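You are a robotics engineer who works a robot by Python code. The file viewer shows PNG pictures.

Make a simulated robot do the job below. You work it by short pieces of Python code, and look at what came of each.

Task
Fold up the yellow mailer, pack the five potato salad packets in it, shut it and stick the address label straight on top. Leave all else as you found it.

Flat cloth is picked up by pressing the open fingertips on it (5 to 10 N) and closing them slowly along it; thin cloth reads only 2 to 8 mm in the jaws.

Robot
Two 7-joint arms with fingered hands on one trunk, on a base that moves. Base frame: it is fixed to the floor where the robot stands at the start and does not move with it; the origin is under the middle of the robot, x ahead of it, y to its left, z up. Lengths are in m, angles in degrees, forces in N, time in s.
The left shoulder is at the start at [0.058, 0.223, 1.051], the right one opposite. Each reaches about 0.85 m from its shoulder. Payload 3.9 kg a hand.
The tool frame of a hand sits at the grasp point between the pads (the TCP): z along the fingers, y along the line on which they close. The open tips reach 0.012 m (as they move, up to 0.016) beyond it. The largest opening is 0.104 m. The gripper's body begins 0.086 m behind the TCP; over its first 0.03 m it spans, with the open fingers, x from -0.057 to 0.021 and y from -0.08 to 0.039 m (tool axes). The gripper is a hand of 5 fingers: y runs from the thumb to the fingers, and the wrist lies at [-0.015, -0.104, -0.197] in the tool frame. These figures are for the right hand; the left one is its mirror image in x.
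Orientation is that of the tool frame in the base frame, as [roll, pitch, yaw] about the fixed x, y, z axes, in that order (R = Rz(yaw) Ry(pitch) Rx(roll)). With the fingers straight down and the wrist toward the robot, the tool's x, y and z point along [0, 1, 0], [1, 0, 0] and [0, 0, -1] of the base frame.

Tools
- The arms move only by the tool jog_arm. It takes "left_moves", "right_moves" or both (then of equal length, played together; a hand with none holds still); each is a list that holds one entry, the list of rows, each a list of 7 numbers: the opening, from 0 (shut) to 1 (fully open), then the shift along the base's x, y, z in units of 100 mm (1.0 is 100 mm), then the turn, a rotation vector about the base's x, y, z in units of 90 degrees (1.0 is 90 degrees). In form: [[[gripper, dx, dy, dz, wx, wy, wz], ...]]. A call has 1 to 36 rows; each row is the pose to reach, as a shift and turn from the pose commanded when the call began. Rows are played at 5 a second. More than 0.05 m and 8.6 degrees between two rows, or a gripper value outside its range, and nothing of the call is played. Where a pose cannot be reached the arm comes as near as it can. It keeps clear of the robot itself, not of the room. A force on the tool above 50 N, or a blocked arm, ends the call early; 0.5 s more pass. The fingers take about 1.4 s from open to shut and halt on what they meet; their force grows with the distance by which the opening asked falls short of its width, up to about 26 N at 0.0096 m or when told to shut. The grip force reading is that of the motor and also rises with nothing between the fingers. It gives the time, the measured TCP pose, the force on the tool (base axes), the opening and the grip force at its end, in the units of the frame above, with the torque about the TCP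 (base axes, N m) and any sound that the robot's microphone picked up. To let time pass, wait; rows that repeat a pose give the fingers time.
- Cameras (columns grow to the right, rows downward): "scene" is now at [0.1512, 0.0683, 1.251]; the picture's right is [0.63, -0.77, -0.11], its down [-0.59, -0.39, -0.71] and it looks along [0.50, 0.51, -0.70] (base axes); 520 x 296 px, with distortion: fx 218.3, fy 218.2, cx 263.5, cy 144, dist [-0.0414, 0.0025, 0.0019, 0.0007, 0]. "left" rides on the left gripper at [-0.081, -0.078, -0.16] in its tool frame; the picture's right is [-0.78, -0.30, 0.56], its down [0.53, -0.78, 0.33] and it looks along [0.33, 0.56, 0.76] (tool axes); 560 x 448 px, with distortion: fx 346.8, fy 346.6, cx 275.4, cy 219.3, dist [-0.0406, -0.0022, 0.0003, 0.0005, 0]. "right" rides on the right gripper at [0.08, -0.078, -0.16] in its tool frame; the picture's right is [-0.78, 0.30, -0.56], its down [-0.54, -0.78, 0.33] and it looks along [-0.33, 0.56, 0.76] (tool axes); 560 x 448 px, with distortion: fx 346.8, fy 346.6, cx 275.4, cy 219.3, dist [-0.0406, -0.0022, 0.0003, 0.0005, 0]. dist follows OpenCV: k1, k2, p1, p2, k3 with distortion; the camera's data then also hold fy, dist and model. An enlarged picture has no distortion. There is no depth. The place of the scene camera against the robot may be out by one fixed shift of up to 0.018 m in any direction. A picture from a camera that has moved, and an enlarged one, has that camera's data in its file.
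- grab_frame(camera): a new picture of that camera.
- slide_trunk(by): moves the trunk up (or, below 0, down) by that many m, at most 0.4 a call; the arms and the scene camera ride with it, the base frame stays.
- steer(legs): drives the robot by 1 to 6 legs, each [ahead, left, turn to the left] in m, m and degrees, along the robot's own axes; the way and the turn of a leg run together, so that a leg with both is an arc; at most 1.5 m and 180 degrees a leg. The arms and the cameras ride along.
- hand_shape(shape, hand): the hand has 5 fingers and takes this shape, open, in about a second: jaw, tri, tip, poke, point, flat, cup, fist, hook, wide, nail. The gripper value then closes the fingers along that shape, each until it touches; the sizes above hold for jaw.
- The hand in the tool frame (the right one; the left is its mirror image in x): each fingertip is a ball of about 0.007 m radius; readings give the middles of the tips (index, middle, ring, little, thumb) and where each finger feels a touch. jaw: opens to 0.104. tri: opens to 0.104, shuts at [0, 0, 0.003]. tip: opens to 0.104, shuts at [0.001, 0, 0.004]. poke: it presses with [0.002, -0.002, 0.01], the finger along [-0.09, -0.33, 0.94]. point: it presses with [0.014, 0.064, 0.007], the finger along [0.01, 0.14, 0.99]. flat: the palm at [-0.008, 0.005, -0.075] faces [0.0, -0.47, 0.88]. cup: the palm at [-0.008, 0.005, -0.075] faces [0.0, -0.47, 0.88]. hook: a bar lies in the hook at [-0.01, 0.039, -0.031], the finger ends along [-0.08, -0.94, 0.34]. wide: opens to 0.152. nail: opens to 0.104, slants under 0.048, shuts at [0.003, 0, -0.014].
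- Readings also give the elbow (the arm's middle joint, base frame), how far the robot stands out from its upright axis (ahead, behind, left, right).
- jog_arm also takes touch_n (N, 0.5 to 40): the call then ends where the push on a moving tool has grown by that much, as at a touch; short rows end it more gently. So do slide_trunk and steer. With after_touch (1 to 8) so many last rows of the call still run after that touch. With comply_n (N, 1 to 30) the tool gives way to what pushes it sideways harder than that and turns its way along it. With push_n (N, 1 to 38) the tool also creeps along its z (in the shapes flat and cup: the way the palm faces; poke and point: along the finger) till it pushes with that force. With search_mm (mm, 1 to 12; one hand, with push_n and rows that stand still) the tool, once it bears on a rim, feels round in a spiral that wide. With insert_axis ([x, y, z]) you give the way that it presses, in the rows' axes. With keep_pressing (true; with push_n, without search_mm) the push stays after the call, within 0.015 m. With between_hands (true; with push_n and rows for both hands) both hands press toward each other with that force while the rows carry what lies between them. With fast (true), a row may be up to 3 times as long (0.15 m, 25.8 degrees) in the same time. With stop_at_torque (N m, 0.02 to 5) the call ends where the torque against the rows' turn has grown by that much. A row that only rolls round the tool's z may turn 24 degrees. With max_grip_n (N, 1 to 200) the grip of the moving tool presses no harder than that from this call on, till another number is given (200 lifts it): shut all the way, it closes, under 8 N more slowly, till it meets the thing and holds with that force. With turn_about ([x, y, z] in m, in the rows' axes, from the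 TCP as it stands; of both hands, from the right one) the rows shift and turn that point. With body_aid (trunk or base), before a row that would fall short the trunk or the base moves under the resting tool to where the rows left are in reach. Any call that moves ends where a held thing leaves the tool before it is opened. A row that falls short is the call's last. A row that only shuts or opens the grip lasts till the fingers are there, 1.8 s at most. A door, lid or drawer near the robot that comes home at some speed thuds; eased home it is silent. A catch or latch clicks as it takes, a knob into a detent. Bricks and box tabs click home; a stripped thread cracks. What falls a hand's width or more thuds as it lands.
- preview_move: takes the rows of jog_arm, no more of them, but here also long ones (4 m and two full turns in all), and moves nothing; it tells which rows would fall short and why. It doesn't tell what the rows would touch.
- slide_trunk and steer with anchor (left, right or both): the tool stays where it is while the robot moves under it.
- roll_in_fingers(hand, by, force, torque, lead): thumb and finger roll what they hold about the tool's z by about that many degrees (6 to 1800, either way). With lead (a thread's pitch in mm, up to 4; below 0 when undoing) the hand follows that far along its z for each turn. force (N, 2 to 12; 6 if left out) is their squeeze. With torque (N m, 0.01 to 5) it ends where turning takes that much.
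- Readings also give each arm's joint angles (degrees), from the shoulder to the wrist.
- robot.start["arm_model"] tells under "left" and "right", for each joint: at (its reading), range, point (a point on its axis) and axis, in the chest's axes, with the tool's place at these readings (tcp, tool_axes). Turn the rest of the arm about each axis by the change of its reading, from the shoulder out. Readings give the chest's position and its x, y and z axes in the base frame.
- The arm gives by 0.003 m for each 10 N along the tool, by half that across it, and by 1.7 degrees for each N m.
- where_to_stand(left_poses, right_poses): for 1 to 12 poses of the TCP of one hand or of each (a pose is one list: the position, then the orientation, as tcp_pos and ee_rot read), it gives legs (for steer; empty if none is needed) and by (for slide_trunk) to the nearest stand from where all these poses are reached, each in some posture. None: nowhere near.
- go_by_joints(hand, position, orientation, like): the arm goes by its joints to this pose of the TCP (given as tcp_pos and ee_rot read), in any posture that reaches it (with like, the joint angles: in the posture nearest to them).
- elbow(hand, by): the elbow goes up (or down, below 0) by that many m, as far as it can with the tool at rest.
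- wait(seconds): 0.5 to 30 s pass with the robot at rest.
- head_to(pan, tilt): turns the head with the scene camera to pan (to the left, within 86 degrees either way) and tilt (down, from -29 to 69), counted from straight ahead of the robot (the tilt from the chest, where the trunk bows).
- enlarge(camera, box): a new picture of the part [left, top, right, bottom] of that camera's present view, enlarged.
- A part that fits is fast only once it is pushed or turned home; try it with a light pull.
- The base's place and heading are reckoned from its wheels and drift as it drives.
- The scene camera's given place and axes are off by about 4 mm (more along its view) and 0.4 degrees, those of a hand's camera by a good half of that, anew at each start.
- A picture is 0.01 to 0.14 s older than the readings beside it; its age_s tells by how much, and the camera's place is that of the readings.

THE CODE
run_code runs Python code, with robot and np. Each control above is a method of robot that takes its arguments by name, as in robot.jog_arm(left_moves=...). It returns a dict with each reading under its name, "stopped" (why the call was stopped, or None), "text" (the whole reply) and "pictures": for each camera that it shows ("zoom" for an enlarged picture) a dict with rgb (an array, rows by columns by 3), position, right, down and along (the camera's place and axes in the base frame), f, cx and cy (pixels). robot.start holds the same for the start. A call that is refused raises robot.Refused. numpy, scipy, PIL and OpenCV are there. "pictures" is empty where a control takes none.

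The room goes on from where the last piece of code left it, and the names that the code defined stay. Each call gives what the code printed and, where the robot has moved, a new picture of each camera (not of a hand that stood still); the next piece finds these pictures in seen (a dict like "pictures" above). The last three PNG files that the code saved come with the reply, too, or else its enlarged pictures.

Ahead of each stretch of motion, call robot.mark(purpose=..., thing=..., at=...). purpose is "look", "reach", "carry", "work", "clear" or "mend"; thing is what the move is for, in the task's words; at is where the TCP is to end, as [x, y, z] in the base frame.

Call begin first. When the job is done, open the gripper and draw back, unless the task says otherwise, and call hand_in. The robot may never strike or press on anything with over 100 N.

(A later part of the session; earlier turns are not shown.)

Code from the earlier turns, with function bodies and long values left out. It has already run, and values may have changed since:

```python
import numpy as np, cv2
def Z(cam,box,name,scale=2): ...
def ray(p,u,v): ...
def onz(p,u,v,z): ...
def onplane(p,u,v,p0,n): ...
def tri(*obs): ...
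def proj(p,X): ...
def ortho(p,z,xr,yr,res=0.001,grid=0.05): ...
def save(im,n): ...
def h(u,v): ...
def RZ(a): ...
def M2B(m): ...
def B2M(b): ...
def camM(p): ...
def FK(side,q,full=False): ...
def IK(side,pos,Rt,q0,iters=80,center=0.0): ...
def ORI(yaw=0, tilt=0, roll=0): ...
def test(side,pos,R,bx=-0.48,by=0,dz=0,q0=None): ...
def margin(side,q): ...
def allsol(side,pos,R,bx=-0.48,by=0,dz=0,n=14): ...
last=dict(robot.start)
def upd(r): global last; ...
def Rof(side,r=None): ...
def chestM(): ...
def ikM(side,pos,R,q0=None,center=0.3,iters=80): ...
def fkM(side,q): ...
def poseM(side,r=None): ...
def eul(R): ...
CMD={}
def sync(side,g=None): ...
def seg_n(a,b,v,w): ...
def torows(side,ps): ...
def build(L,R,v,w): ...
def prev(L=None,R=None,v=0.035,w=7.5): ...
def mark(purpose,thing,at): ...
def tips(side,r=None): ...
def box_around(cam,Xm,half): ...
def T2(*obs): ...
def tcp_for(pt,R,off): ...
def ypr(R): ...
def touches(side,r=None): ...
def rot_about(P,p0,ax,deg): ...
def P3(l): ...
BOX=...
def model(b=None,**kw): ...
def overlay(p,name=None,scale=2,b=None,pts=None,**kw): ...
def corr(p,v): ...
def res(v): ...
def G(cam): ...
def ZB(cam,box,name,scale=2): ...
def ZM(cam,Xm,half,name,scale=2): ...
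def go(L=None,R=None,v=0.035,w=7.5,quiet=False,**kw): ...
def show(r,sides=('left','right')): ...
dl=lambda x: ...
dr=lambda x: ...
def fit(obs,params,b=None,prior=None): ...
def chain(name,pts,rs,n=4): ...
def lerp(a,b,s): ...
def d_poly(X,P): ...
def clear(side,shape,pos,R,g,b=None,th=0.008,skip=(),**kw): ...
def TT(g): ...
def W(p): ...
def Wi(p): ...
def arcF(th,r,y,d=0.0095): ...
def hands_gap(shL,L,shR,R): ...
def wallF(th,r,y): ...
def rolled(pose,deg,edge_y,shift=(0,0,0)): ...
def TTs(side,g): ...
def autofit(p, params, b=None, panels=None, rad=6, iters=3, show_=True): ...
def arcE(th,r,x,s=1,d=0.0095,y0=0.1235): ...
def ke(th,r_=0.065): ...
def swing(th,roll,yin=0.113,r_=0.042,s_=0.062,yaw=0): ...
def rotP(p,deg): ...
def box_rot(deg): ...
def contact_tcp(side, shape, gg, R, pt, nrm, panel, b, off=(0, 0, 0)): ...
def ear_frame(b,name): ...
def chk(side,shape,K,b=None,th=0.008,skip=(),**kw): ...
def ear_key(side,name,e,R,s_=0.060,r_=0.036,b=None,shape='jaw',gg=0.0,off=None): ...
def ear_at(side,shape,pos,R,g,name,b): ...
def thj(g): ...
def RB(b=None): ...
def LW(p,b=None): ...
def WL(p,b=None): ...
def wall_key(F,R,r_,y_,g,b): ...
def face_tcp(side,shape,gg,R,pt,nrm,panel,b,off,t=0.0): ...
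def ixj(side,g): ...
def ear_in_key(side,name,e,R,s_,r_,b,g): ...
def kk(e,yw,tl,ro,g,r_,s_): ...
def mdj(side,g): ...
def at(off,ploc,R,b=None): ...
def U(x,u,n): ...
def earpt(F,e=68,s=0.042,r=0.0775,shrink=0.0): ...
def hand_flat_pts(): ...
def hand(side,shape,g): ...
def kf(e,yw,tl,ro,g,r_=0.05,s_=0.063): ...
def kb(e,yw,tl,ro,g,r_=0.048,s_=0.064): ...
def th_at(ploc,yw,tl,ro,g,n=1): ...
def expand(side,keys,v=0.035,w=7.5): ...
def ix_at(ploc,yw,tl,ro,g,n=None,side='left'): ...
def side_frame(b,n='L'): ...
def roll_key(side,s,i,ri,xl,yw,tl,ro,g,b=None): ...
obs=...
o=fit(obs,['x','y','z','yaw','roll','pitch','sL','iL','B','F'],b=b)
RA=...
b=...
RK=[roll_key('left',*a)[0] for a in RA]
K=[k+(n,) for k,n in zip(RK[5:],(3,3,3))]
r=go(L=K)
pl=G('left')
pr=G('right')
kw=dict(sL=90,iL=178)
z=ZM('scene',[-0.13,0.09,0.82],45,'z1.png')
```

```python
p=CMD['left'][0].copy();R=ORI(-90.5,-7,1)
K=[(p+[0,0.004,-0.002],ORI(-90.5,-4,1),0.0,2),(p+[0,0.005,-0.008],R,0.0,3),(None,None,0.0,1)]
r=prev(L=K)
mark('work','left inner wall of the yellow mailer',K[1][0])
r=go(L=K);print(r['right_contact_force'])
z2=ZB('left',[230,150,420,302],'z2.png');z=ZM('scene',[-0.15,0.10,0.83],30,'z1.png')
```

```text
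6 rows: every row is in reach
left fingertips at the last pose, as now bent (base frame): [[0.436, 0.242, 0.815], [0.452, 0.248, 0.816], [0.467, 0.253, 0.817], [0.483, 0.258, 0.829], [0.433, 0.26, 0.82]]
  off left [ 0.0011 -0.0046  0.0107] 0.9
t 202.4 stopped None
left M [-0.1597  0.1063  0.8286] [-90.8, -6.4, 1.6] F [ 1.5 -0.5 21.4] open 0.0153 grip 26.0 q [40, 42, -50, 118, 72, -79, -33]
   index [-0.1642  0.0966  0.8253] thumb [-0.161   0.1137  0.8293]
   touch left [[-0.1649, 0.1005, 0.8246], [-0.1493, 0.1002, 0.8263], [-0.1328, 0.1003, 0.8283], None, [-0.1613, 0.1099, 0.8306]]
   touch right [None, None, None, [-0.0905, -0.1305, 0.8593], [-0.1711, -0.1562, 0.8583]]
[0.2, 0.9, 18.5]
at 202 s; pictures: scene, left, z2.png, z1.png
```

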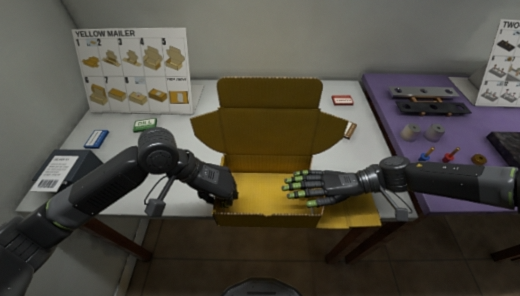

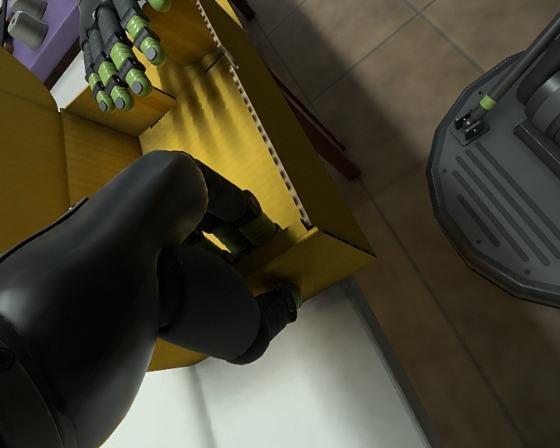

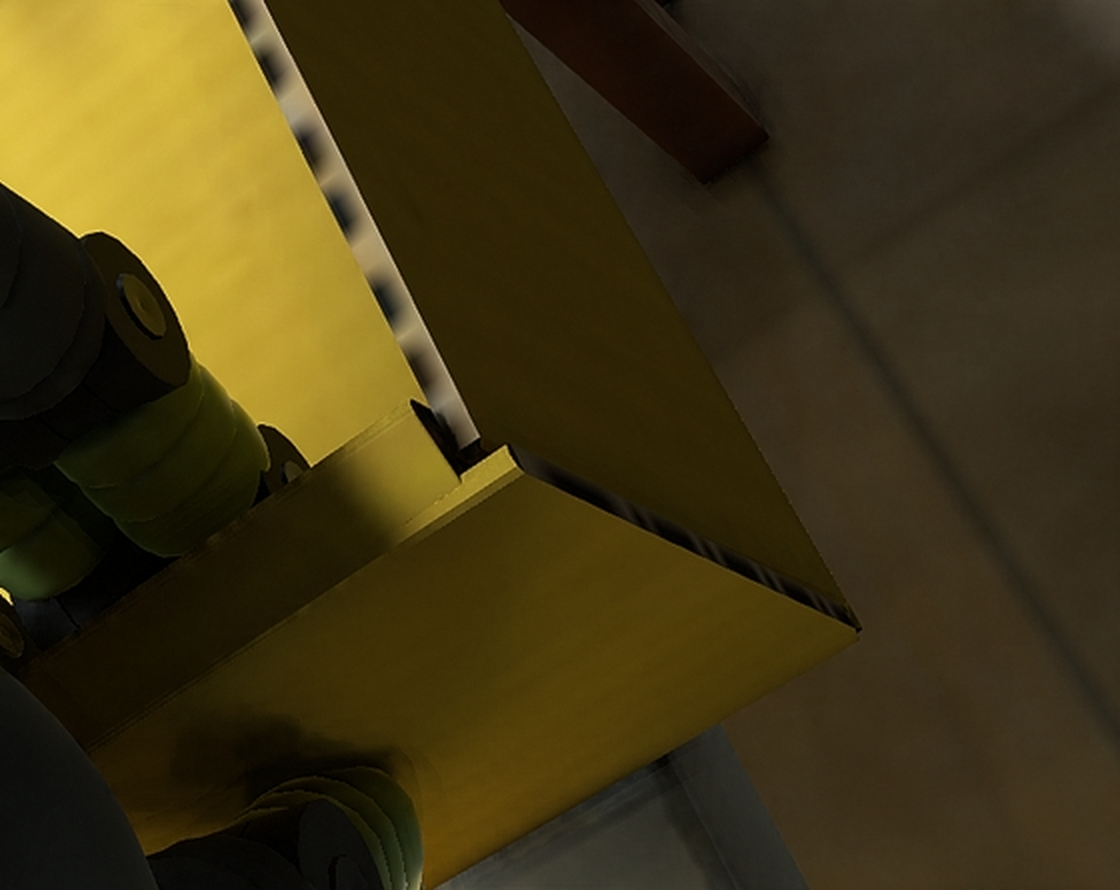

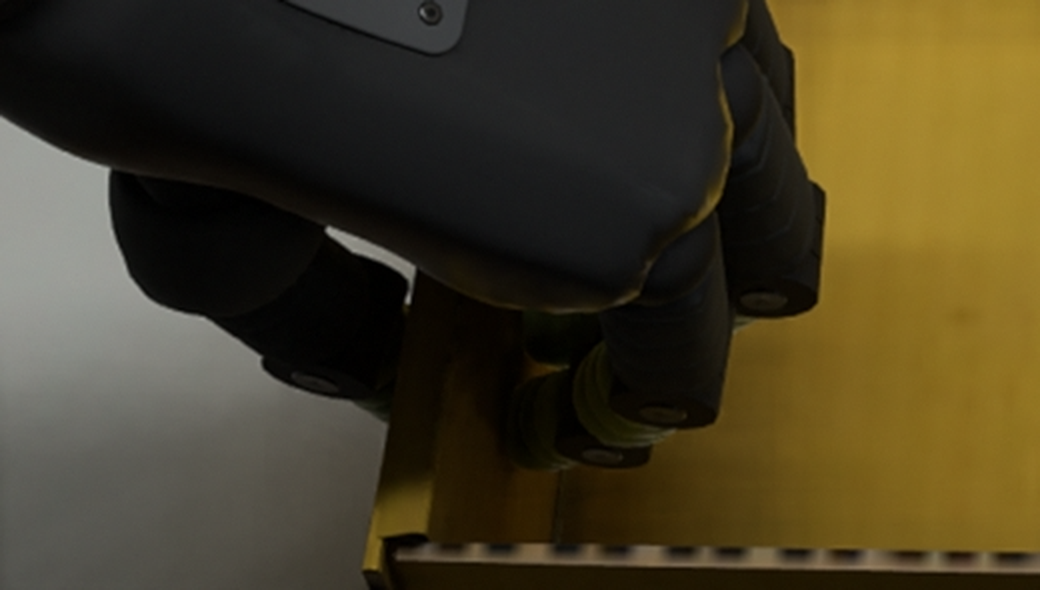

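```python
p,R=poseM('left')
sync('left',0.0)
pc=CMD['left'][0].copy()
R=ORI(-90.8,-3,1)
K=[(np.array([p[0],p[1]+0.0005,p[2]-0.008]),R,0.0,2),(np.array([p[0],p[1]+0.001,0.803]),R,0.0,4)]
CMD['left'][0]=p+[-0.0011,0.0046,-0.0107]
CMD['left'][1]=ORI(-90.5,-7,1)
r=prev(L=K)
mark('work','left inner wall of the yellow mailer',K[1][0]-[0,0,0.008])
r=go(L=K,max_grip_n=7);print(r['right_contact_force'])
z2=ZB('left',[150,120,420,336],'z2.png');z=ZM('scene',[-0.15,0.10,0.83],30,'z1.png')
```

```text
6 rows: every row is in reach
left fingertips at the last pose, as now bent (base frame): [[0.439, 0.24, 0.8], [0.453, 0.245, 0.802], [0.468, 0.253, 0.804], [0.484, 0.257, 0.815], [0.436, 0.258, 0.803]]
  off left [ 0.0016 -0.0011  0.0018] 0.1
t 204.0 stopped None
left M [-0.1581  0.1062  0.8048] [-90.8, -3.0, 1.1] F [-0.2  1.1  5.2] open 0.0111 grip 6.7 q [36, 42, -49, 116, 73, -74, -38]
   index [-0.163   0.0967  0.8   ] thumb [-0.1596  0.1161  0.8037]
   touch left [[-0.1643, 0.1018, 0.8009], None, None, [-0.1163, 0.1012, 0.8167], [-0.1592, 0.1107, 0.8037]]
   touch right [None, None, None, [-0.0911, -0.1279, 0.8611], [-0.1716, -0.1537, 0.8603]]
[-2.3, 0.3, 19.3]
at 204 s; pictures: scene, left, z2.png, z1.png
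```

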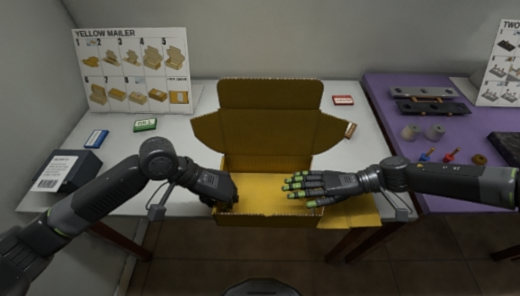

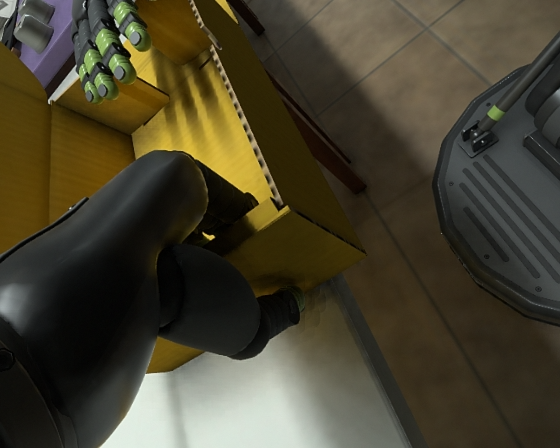

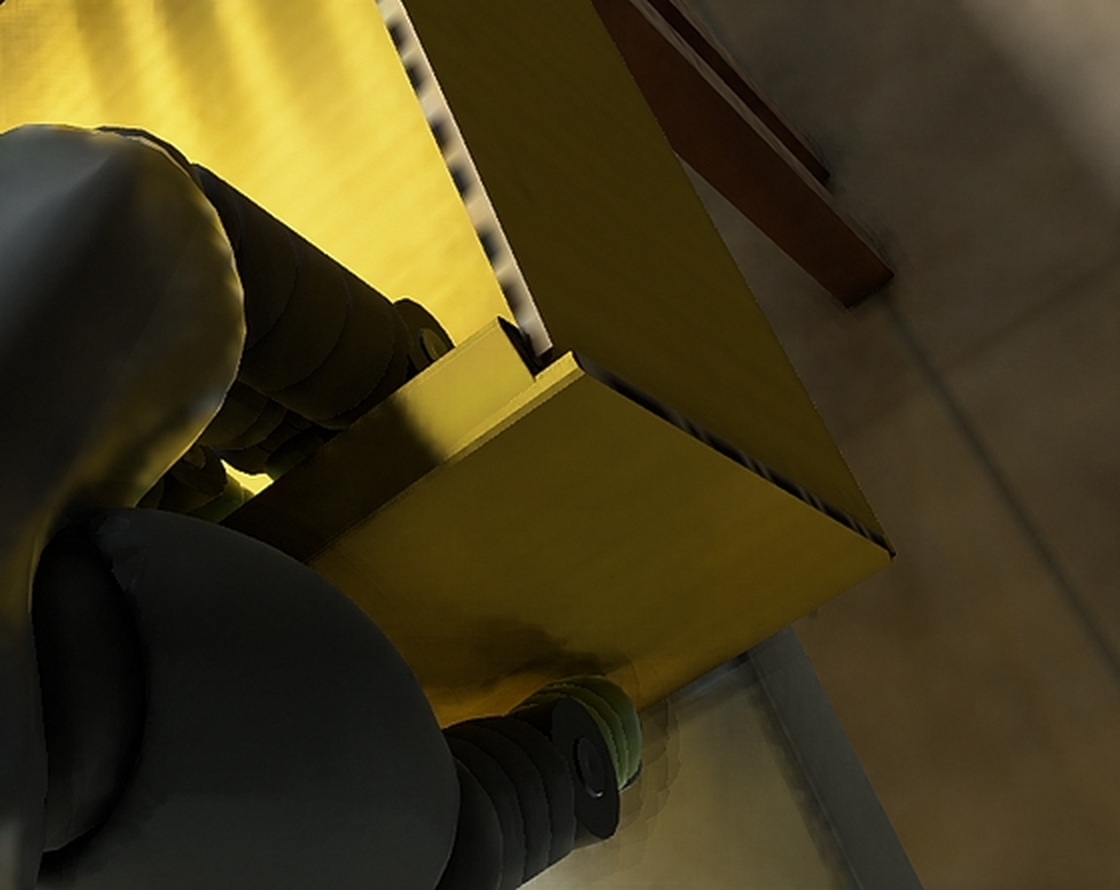

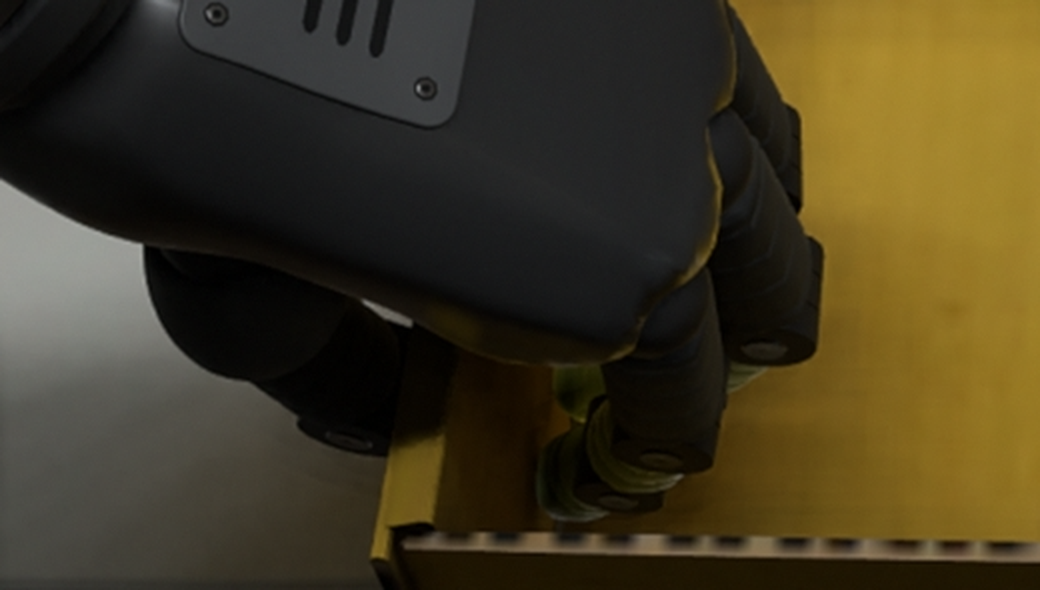

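```python
mark('work','left inner wall of the yellow mailer',CMD['left'][0]-[0,0,0.008])
r=go(L=[(None,None,0.0,6)],push_n=22,max_grip_n=12);print(r['right_contact_force'],r['left_moment'])
z2=ZB('left',[150,120,420,336],'z2.png');z=ZM('scene',[-0.15,0.10,0.83],30,'z1.png')
```

```text
t 205.9 stopped None
left M [-0.1583  0.1065  0.7954] [-90.8, -2.5, 1.4] F [ 0.1  1.7 19.3] open 0.0101 grip 12.0 q [35, 42, -50, 115, 72, -73, -39]
   index [-0.1631  0.0977  0.792 ] thumb [-0.1593  0.1173  0.7939]
   touch left [[-0.1663, 0.1002, 0.7882], [-0.1465, 0.1025, 0.7921], [-0.1304, 0.1023, 0.7952], [-0.1156, 0.1022, 0.8071], [-0.1593, 0.1116, 0.7946]]
   touch right [None, None, None, [-0.0901, -0.1297, 0.8616], [-0.1707, -0.155, 0.8605]]
  > left_mean force: [-0.66, 1.22, 13.03]
  > right_mean force: [-1.0, -0.54, 18.67]
[-0.4, -0.2, 16.5] [-0.07, 0.0, 0.01]
at 206 s; pictures: scene, left, z2.png, z1.png
```

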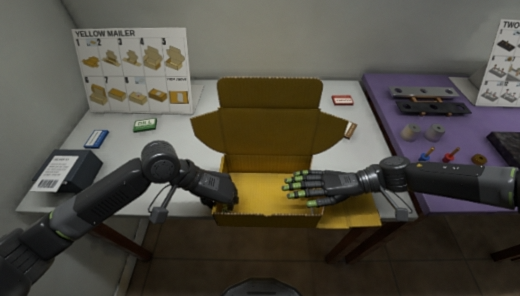

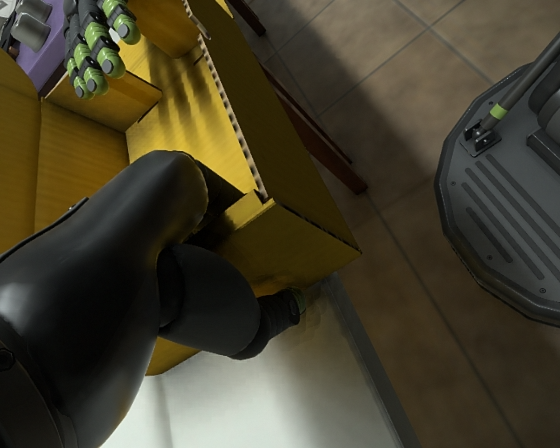

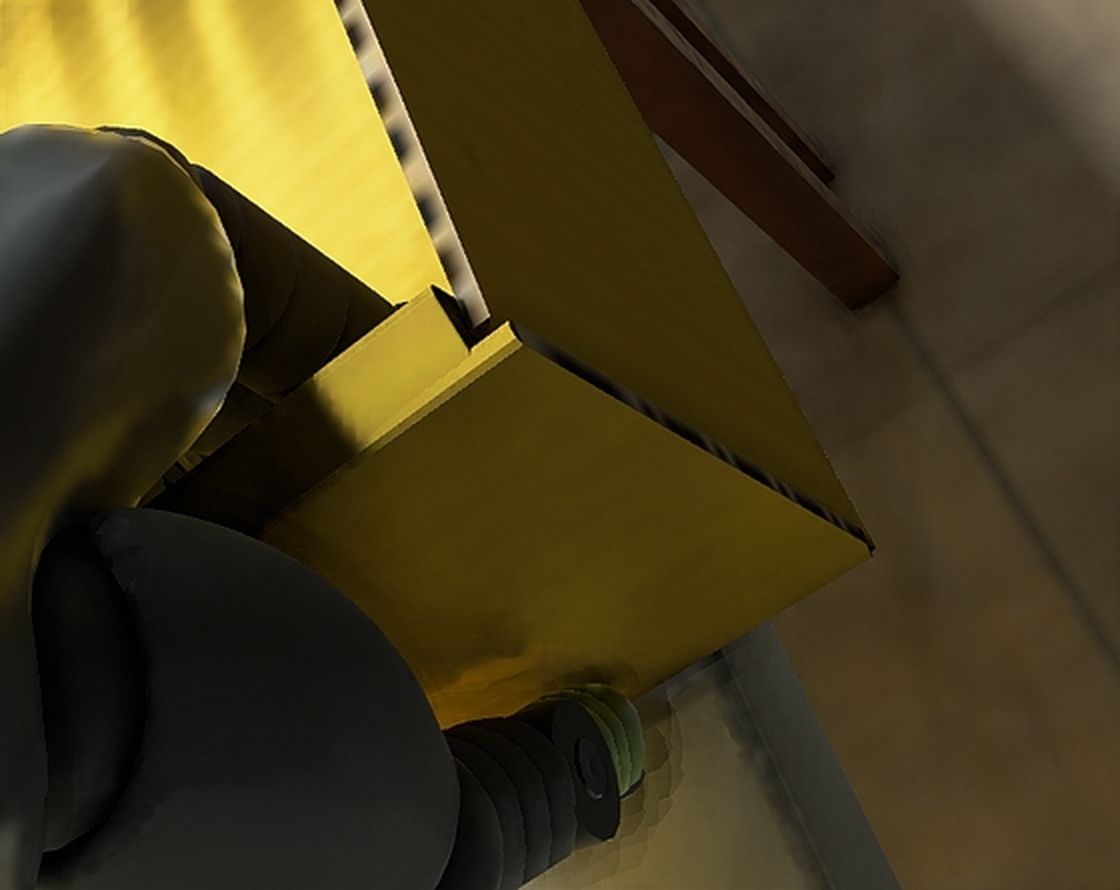

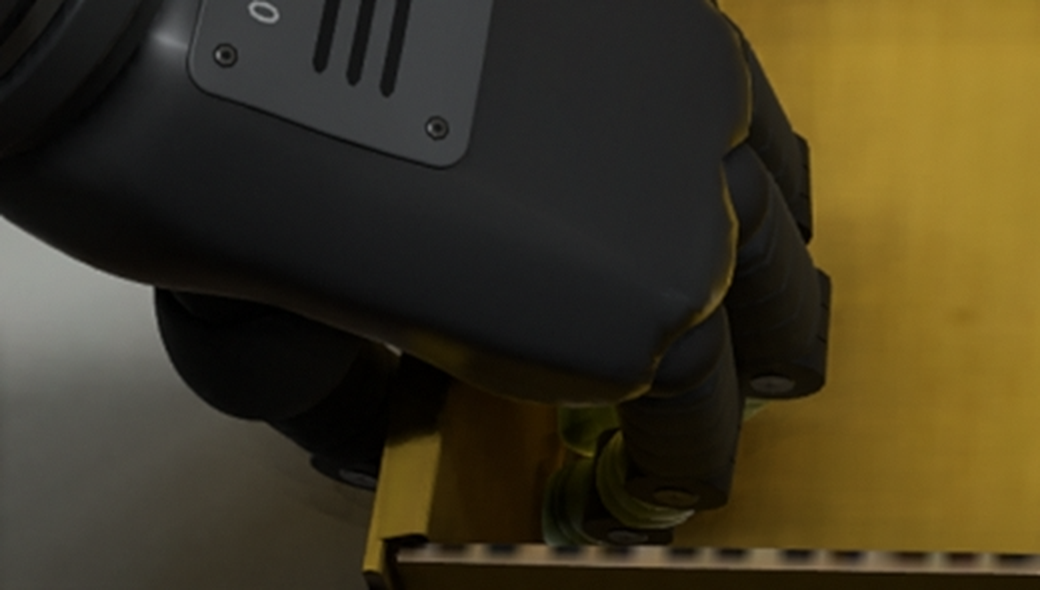

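```python
zl=ZB('left',[235,170,295,218],'z2.png');zs=ZM('scene',[-0.197,0.106,0.865],12,'z1.png');zr=ZB('right',[245,55,305,103],'z3.png')
```

```text
at 206 s; pictures: z2.png, z1.png, z3.png
```

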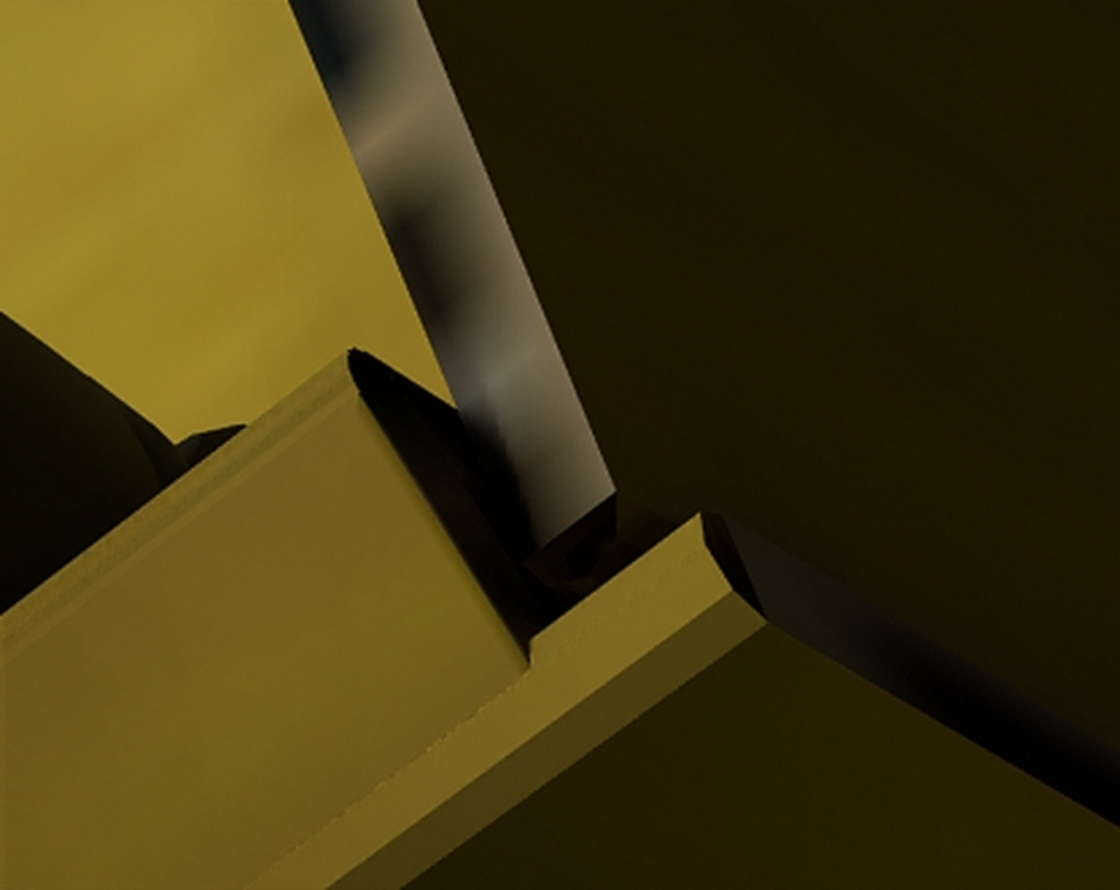

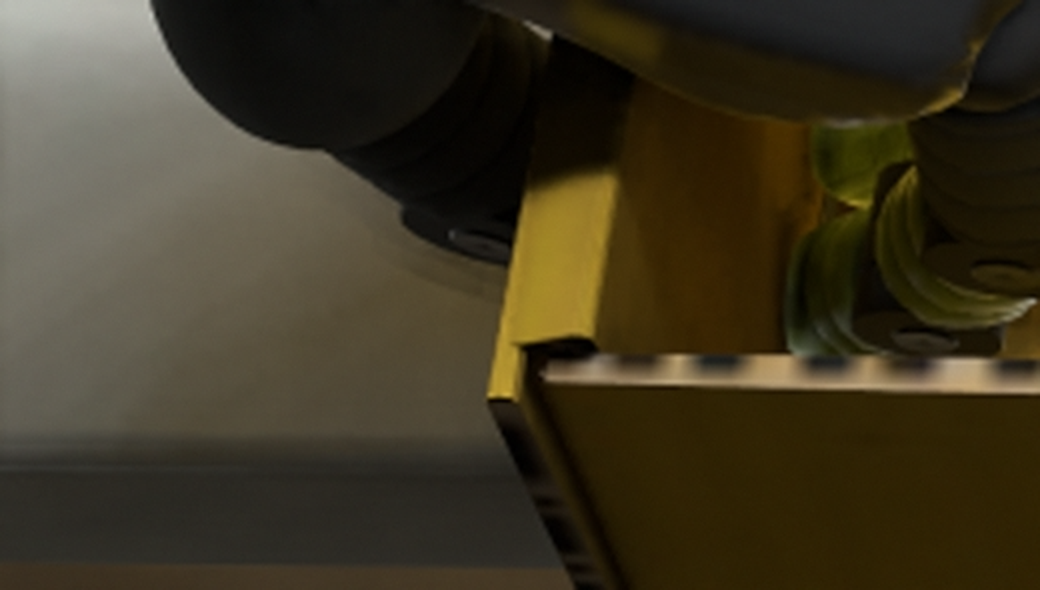

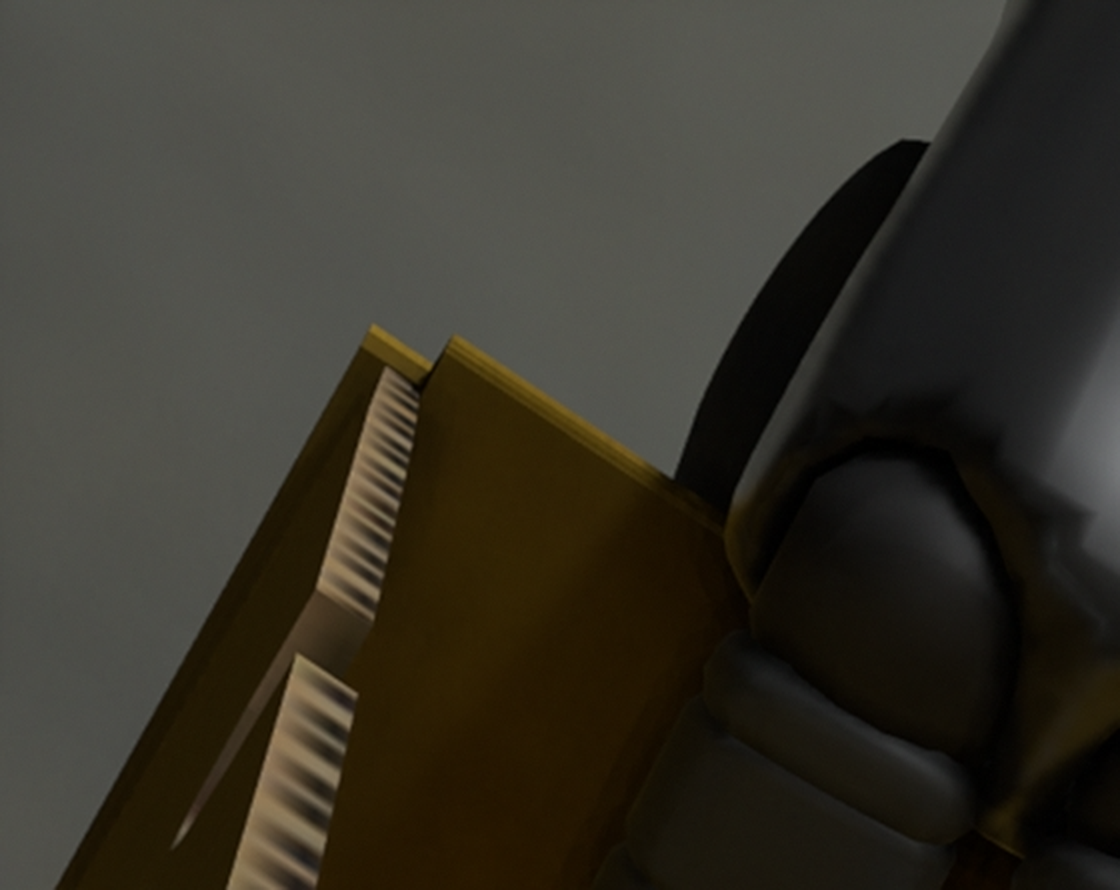

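```python
p,R=poseM('left');sync('left',0.0)
R1=ORI(-90.6,-3,21)
K=[(p+[0.006,0,0.016],ORI(-90.7,-3,6),0.0,2),(np.array([-0.120,0.1062,0.818]),R1,0.0,3)]
r=prev(L=K)
mark('work','left inner wall of the yellow mailer',np.array([-0.120,0.1062,0.803]))
r=go(L=K,max_grip_n=5)
if not r['stopped']:
    r=go(L=[(None,None,0.0,9)],push_n=20,insert_axis=[0,0,-1],max_grip_n=9);print(r['right_contact_force'],r['left_moment'])
zr=ZB('right',[245,55,305,103],'z3.png');z2=ZB('left',[150,120,420,336],'z2.png')
```

```text
5 rows: every row is in reach
left fingertips at the last pose, as now bent (base frame): [[0.474, 0.259, 0.803], [0.488, 0.264, 0.809], [0.502, 0.27, 0.819], [0.511, 0.274, 0.834], [0.47, 0.278, 0.807]]
  off left [-0.0027 -0.0011 -0.011 ] 1.1
t 207.8 stopped None
left M [-0.1227  0.1051  0.807 ] [-91.0, -3.8, 20.2] F [-2.5 -2.3  0.8] open 0.0093 grip 4.6 q [33, 44, -50, 122, 56, -64, -40]
   index [-0.1278  0.0981  0.8014] thumb [-0.1233  0.1176  0.8038]
   touch left [[-0.1268, 0.1014, 0.7984], [-0.1099, 0.101, 0.8069], [-0.0954, 0.0981, 0.8157], [-0.0861, 0.0971, 0.8328], [-0.1224, 0.1123, 0.8053]]
   touch right [None, None, None, [-0.0919, -0.1298, 0.8568], [-0.1703, -0.1535, 0.8589]]
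t 210.2 stopped None
left M [-0.121  0.103  0.797] [-90.8, -2.5, 20.2] F [-3.   2.5 18.7] open 0.0099 grip 9.0 q [31, 44, -50, 120, 56, -61, -42]
   index [-0.1257  0.0975  0.7926] thumb [-0.121   0.1173  0.7941]
   touch left [[-0.1267, 0.0975, 0.7851], [-0.1083, 0.0994, 0.7985], [-0.0946, 0.0974, 0.8059], [-0.0844, 0.0971, 0.8225], [-0.1209, 0.1103, 0.795]]
   touch right [None, None, None, [-0.0898, -0.1378, 0.859], [-0.1712, -0.155, 0.8593]]
  > left_mean force: [-1.99, 0.31, 14.14]
  > right_mean force: [-0.33, 0.14, 17.77]
[-1.4, 0.9, 17.8] [-0.56, 0.3, -0.19]
at 210 s; pictures: scene, left, z3.png, z2.png
```

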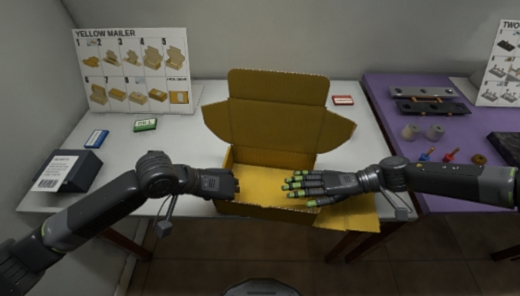

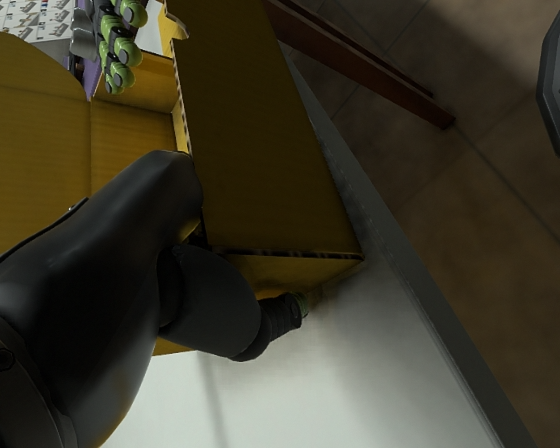

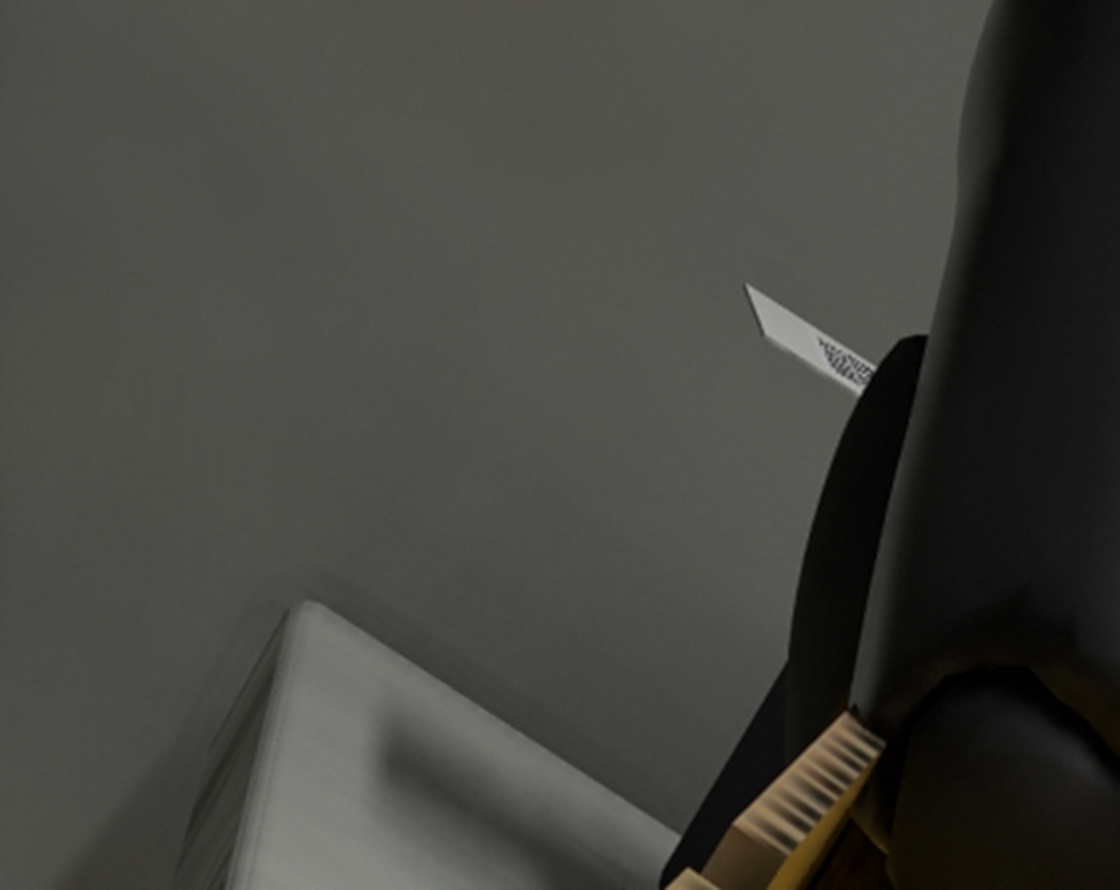

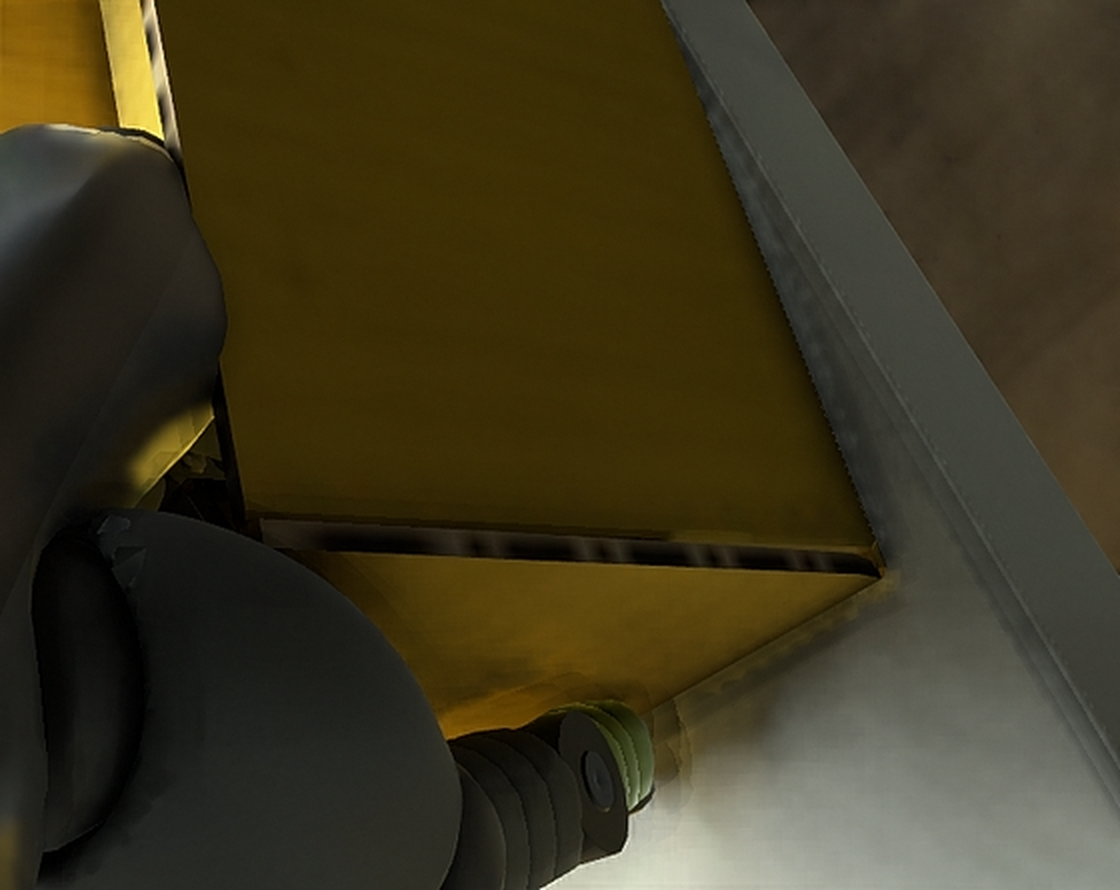

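```python
ps=G('scene');pl=G('left');pr=G('right')
b=dict(BOX,x=-0.105,y=-0.017,yaw=-9,sL=90,iL=178,B=88)
o=autofit(ps,['x','y','yaw'],b,['sR','iR','lid','tuck','dL','dR','front'],rad=8,iters=6);b.update(o)
overlay(pl,'o_l.png',b=b);overlay(pr,'o_r.png',b=b);z=ZM('scene',[-0.12,0.0,0.83],75,'z1.png');overlay(z,'z1.png',b=b)
```

```text
{'x': -0.089, 'y': -0.0225, 'yaw': -7.7338} 95 0.38
at 210 s; pictures: o_l.png, o_r.png, z1.png
```

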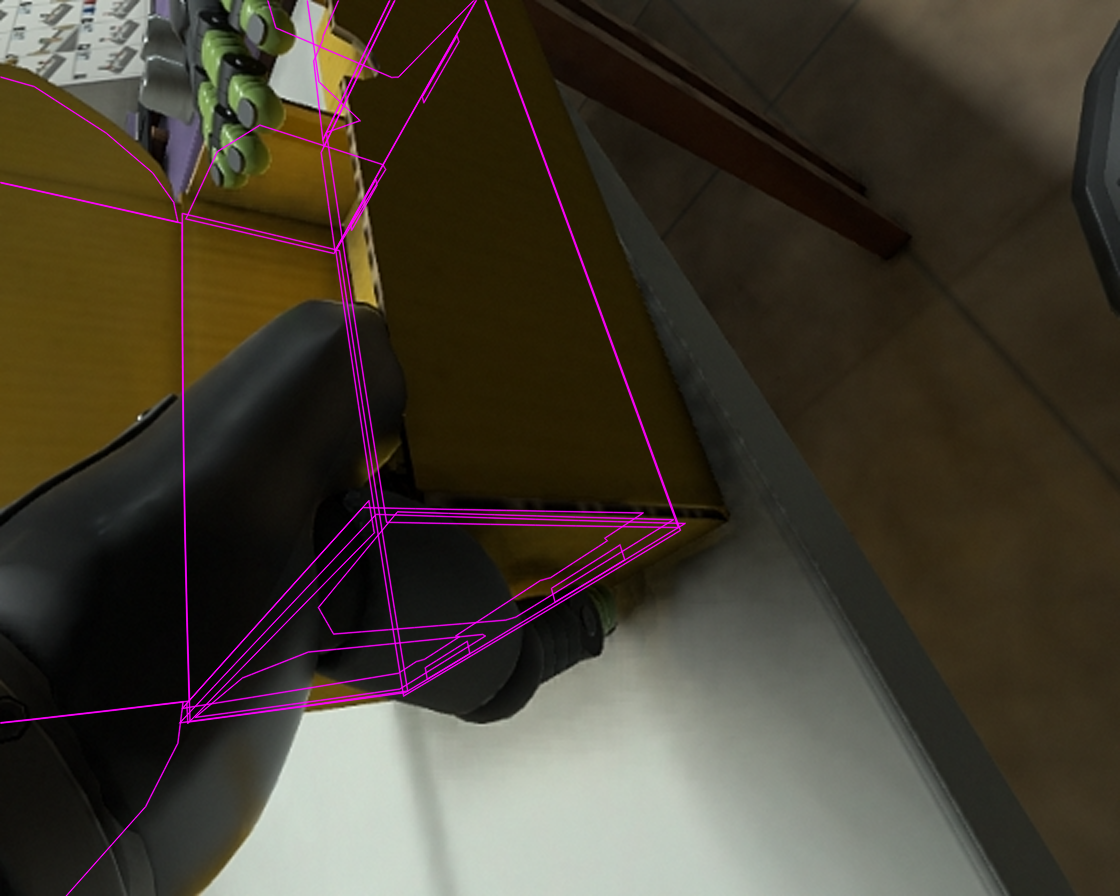

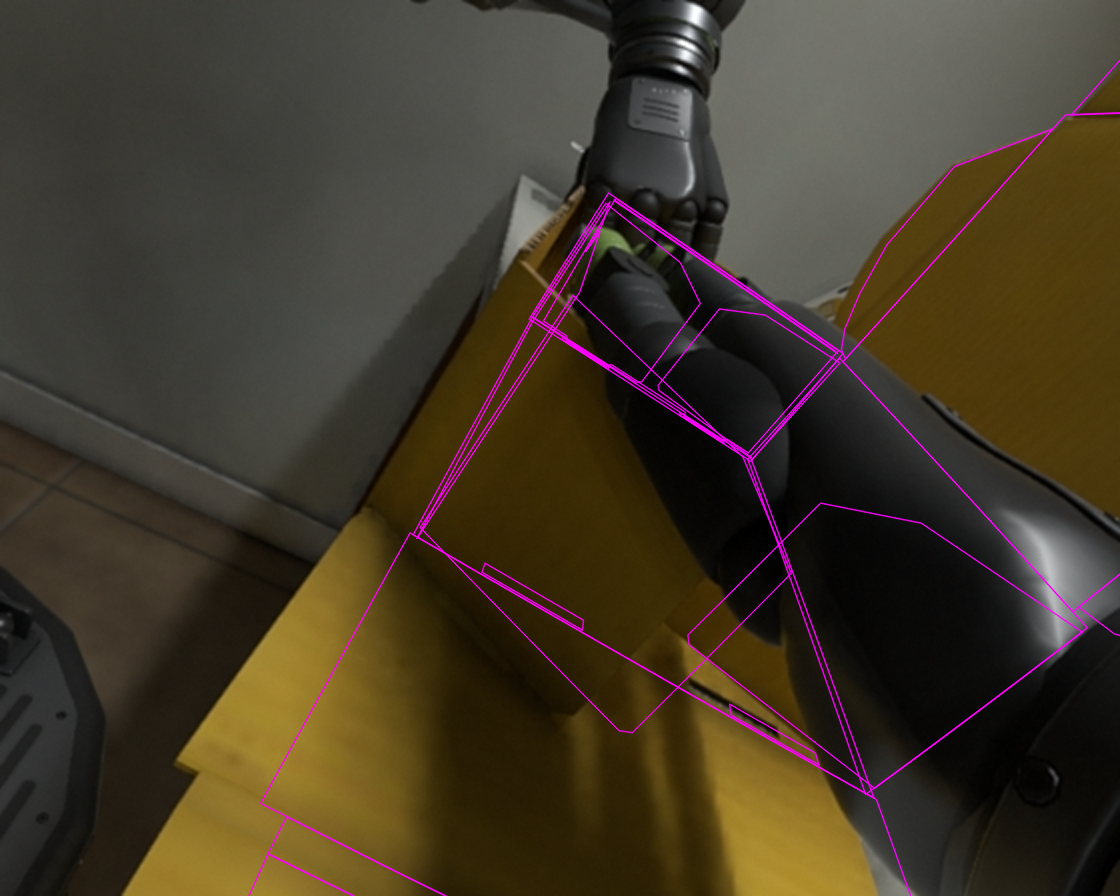

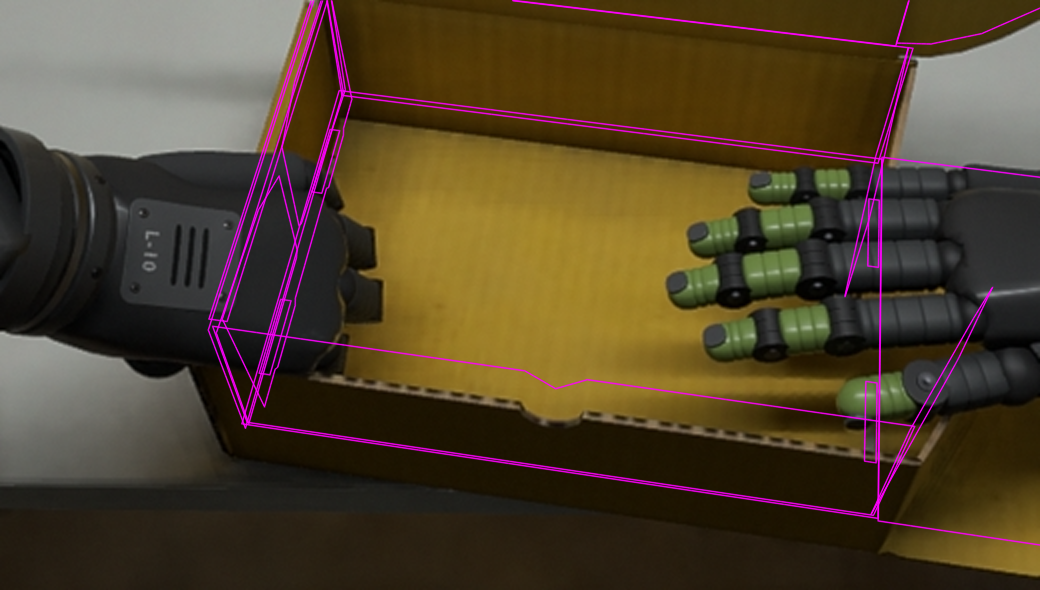

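```python
obs=[(pl,(727,518),'bottom',3),(pl,(422,503),'front',1),(pl,(180,200),'back',2),(pr,(368,507),'bottom',2),(pr,(178,762),'sR',2),(pr,(690,680),'slotBR',0),(pr,(524,262),'front',5),(pr,(582,188),'front',1),(pr,(955,165),'dL',5),(pr,(570,714),'eFR',2),(z,(338,119),'bottom',0),(z,(882,551),'bottom',2),(z,(920,464),'front',5),(z,(915,60),'back',2),(z,(235,457),'bottom',3)]
o=fit(obs,['x','y','yaw','F','B','eFR'],b=b);b.update(o)
overlay(pl,'o_l.png',b=b);overlay(pr,'o_r.png',b=b);overlay(z,'z1.png',b=b)
print([WL(t,b).round(4) for t in touches('left')],WL(poseM('left')[0],b))
```

```text
{'x': -0.1028, 'y': -0.0203, 'yaw': -7.9355, 'F': 90.8645, 'B': 83.9468, 'eFR': 59.599} res [-3.8 -4.6 -2.1 -4.9  3.2  0.4 -0.4 -0.3  1.4 -2.   0.2  0.5  2.2 -2.
  3.9  0.  -0.1  1.9  0.5  0.6 -3.1 -2.5 -3.2  2.3 -3.6  0.6 -1.2  2.6
 -2.3 -0.5]
[array([-0.0399,  0.1134,  0.0021]), array([-0.022 ,  0.1178,  0.0155]), array([-0.0081,  0.1177,  0.0229]), array([0.002 , 0.1188, 0.0395]), array([-0.036 ,  0.1269,  0.012 ])] [-0.03508466  0.11957181  0.014     ]
at 210 s; pictures: o_l.png, o_r.png, z1.png
```

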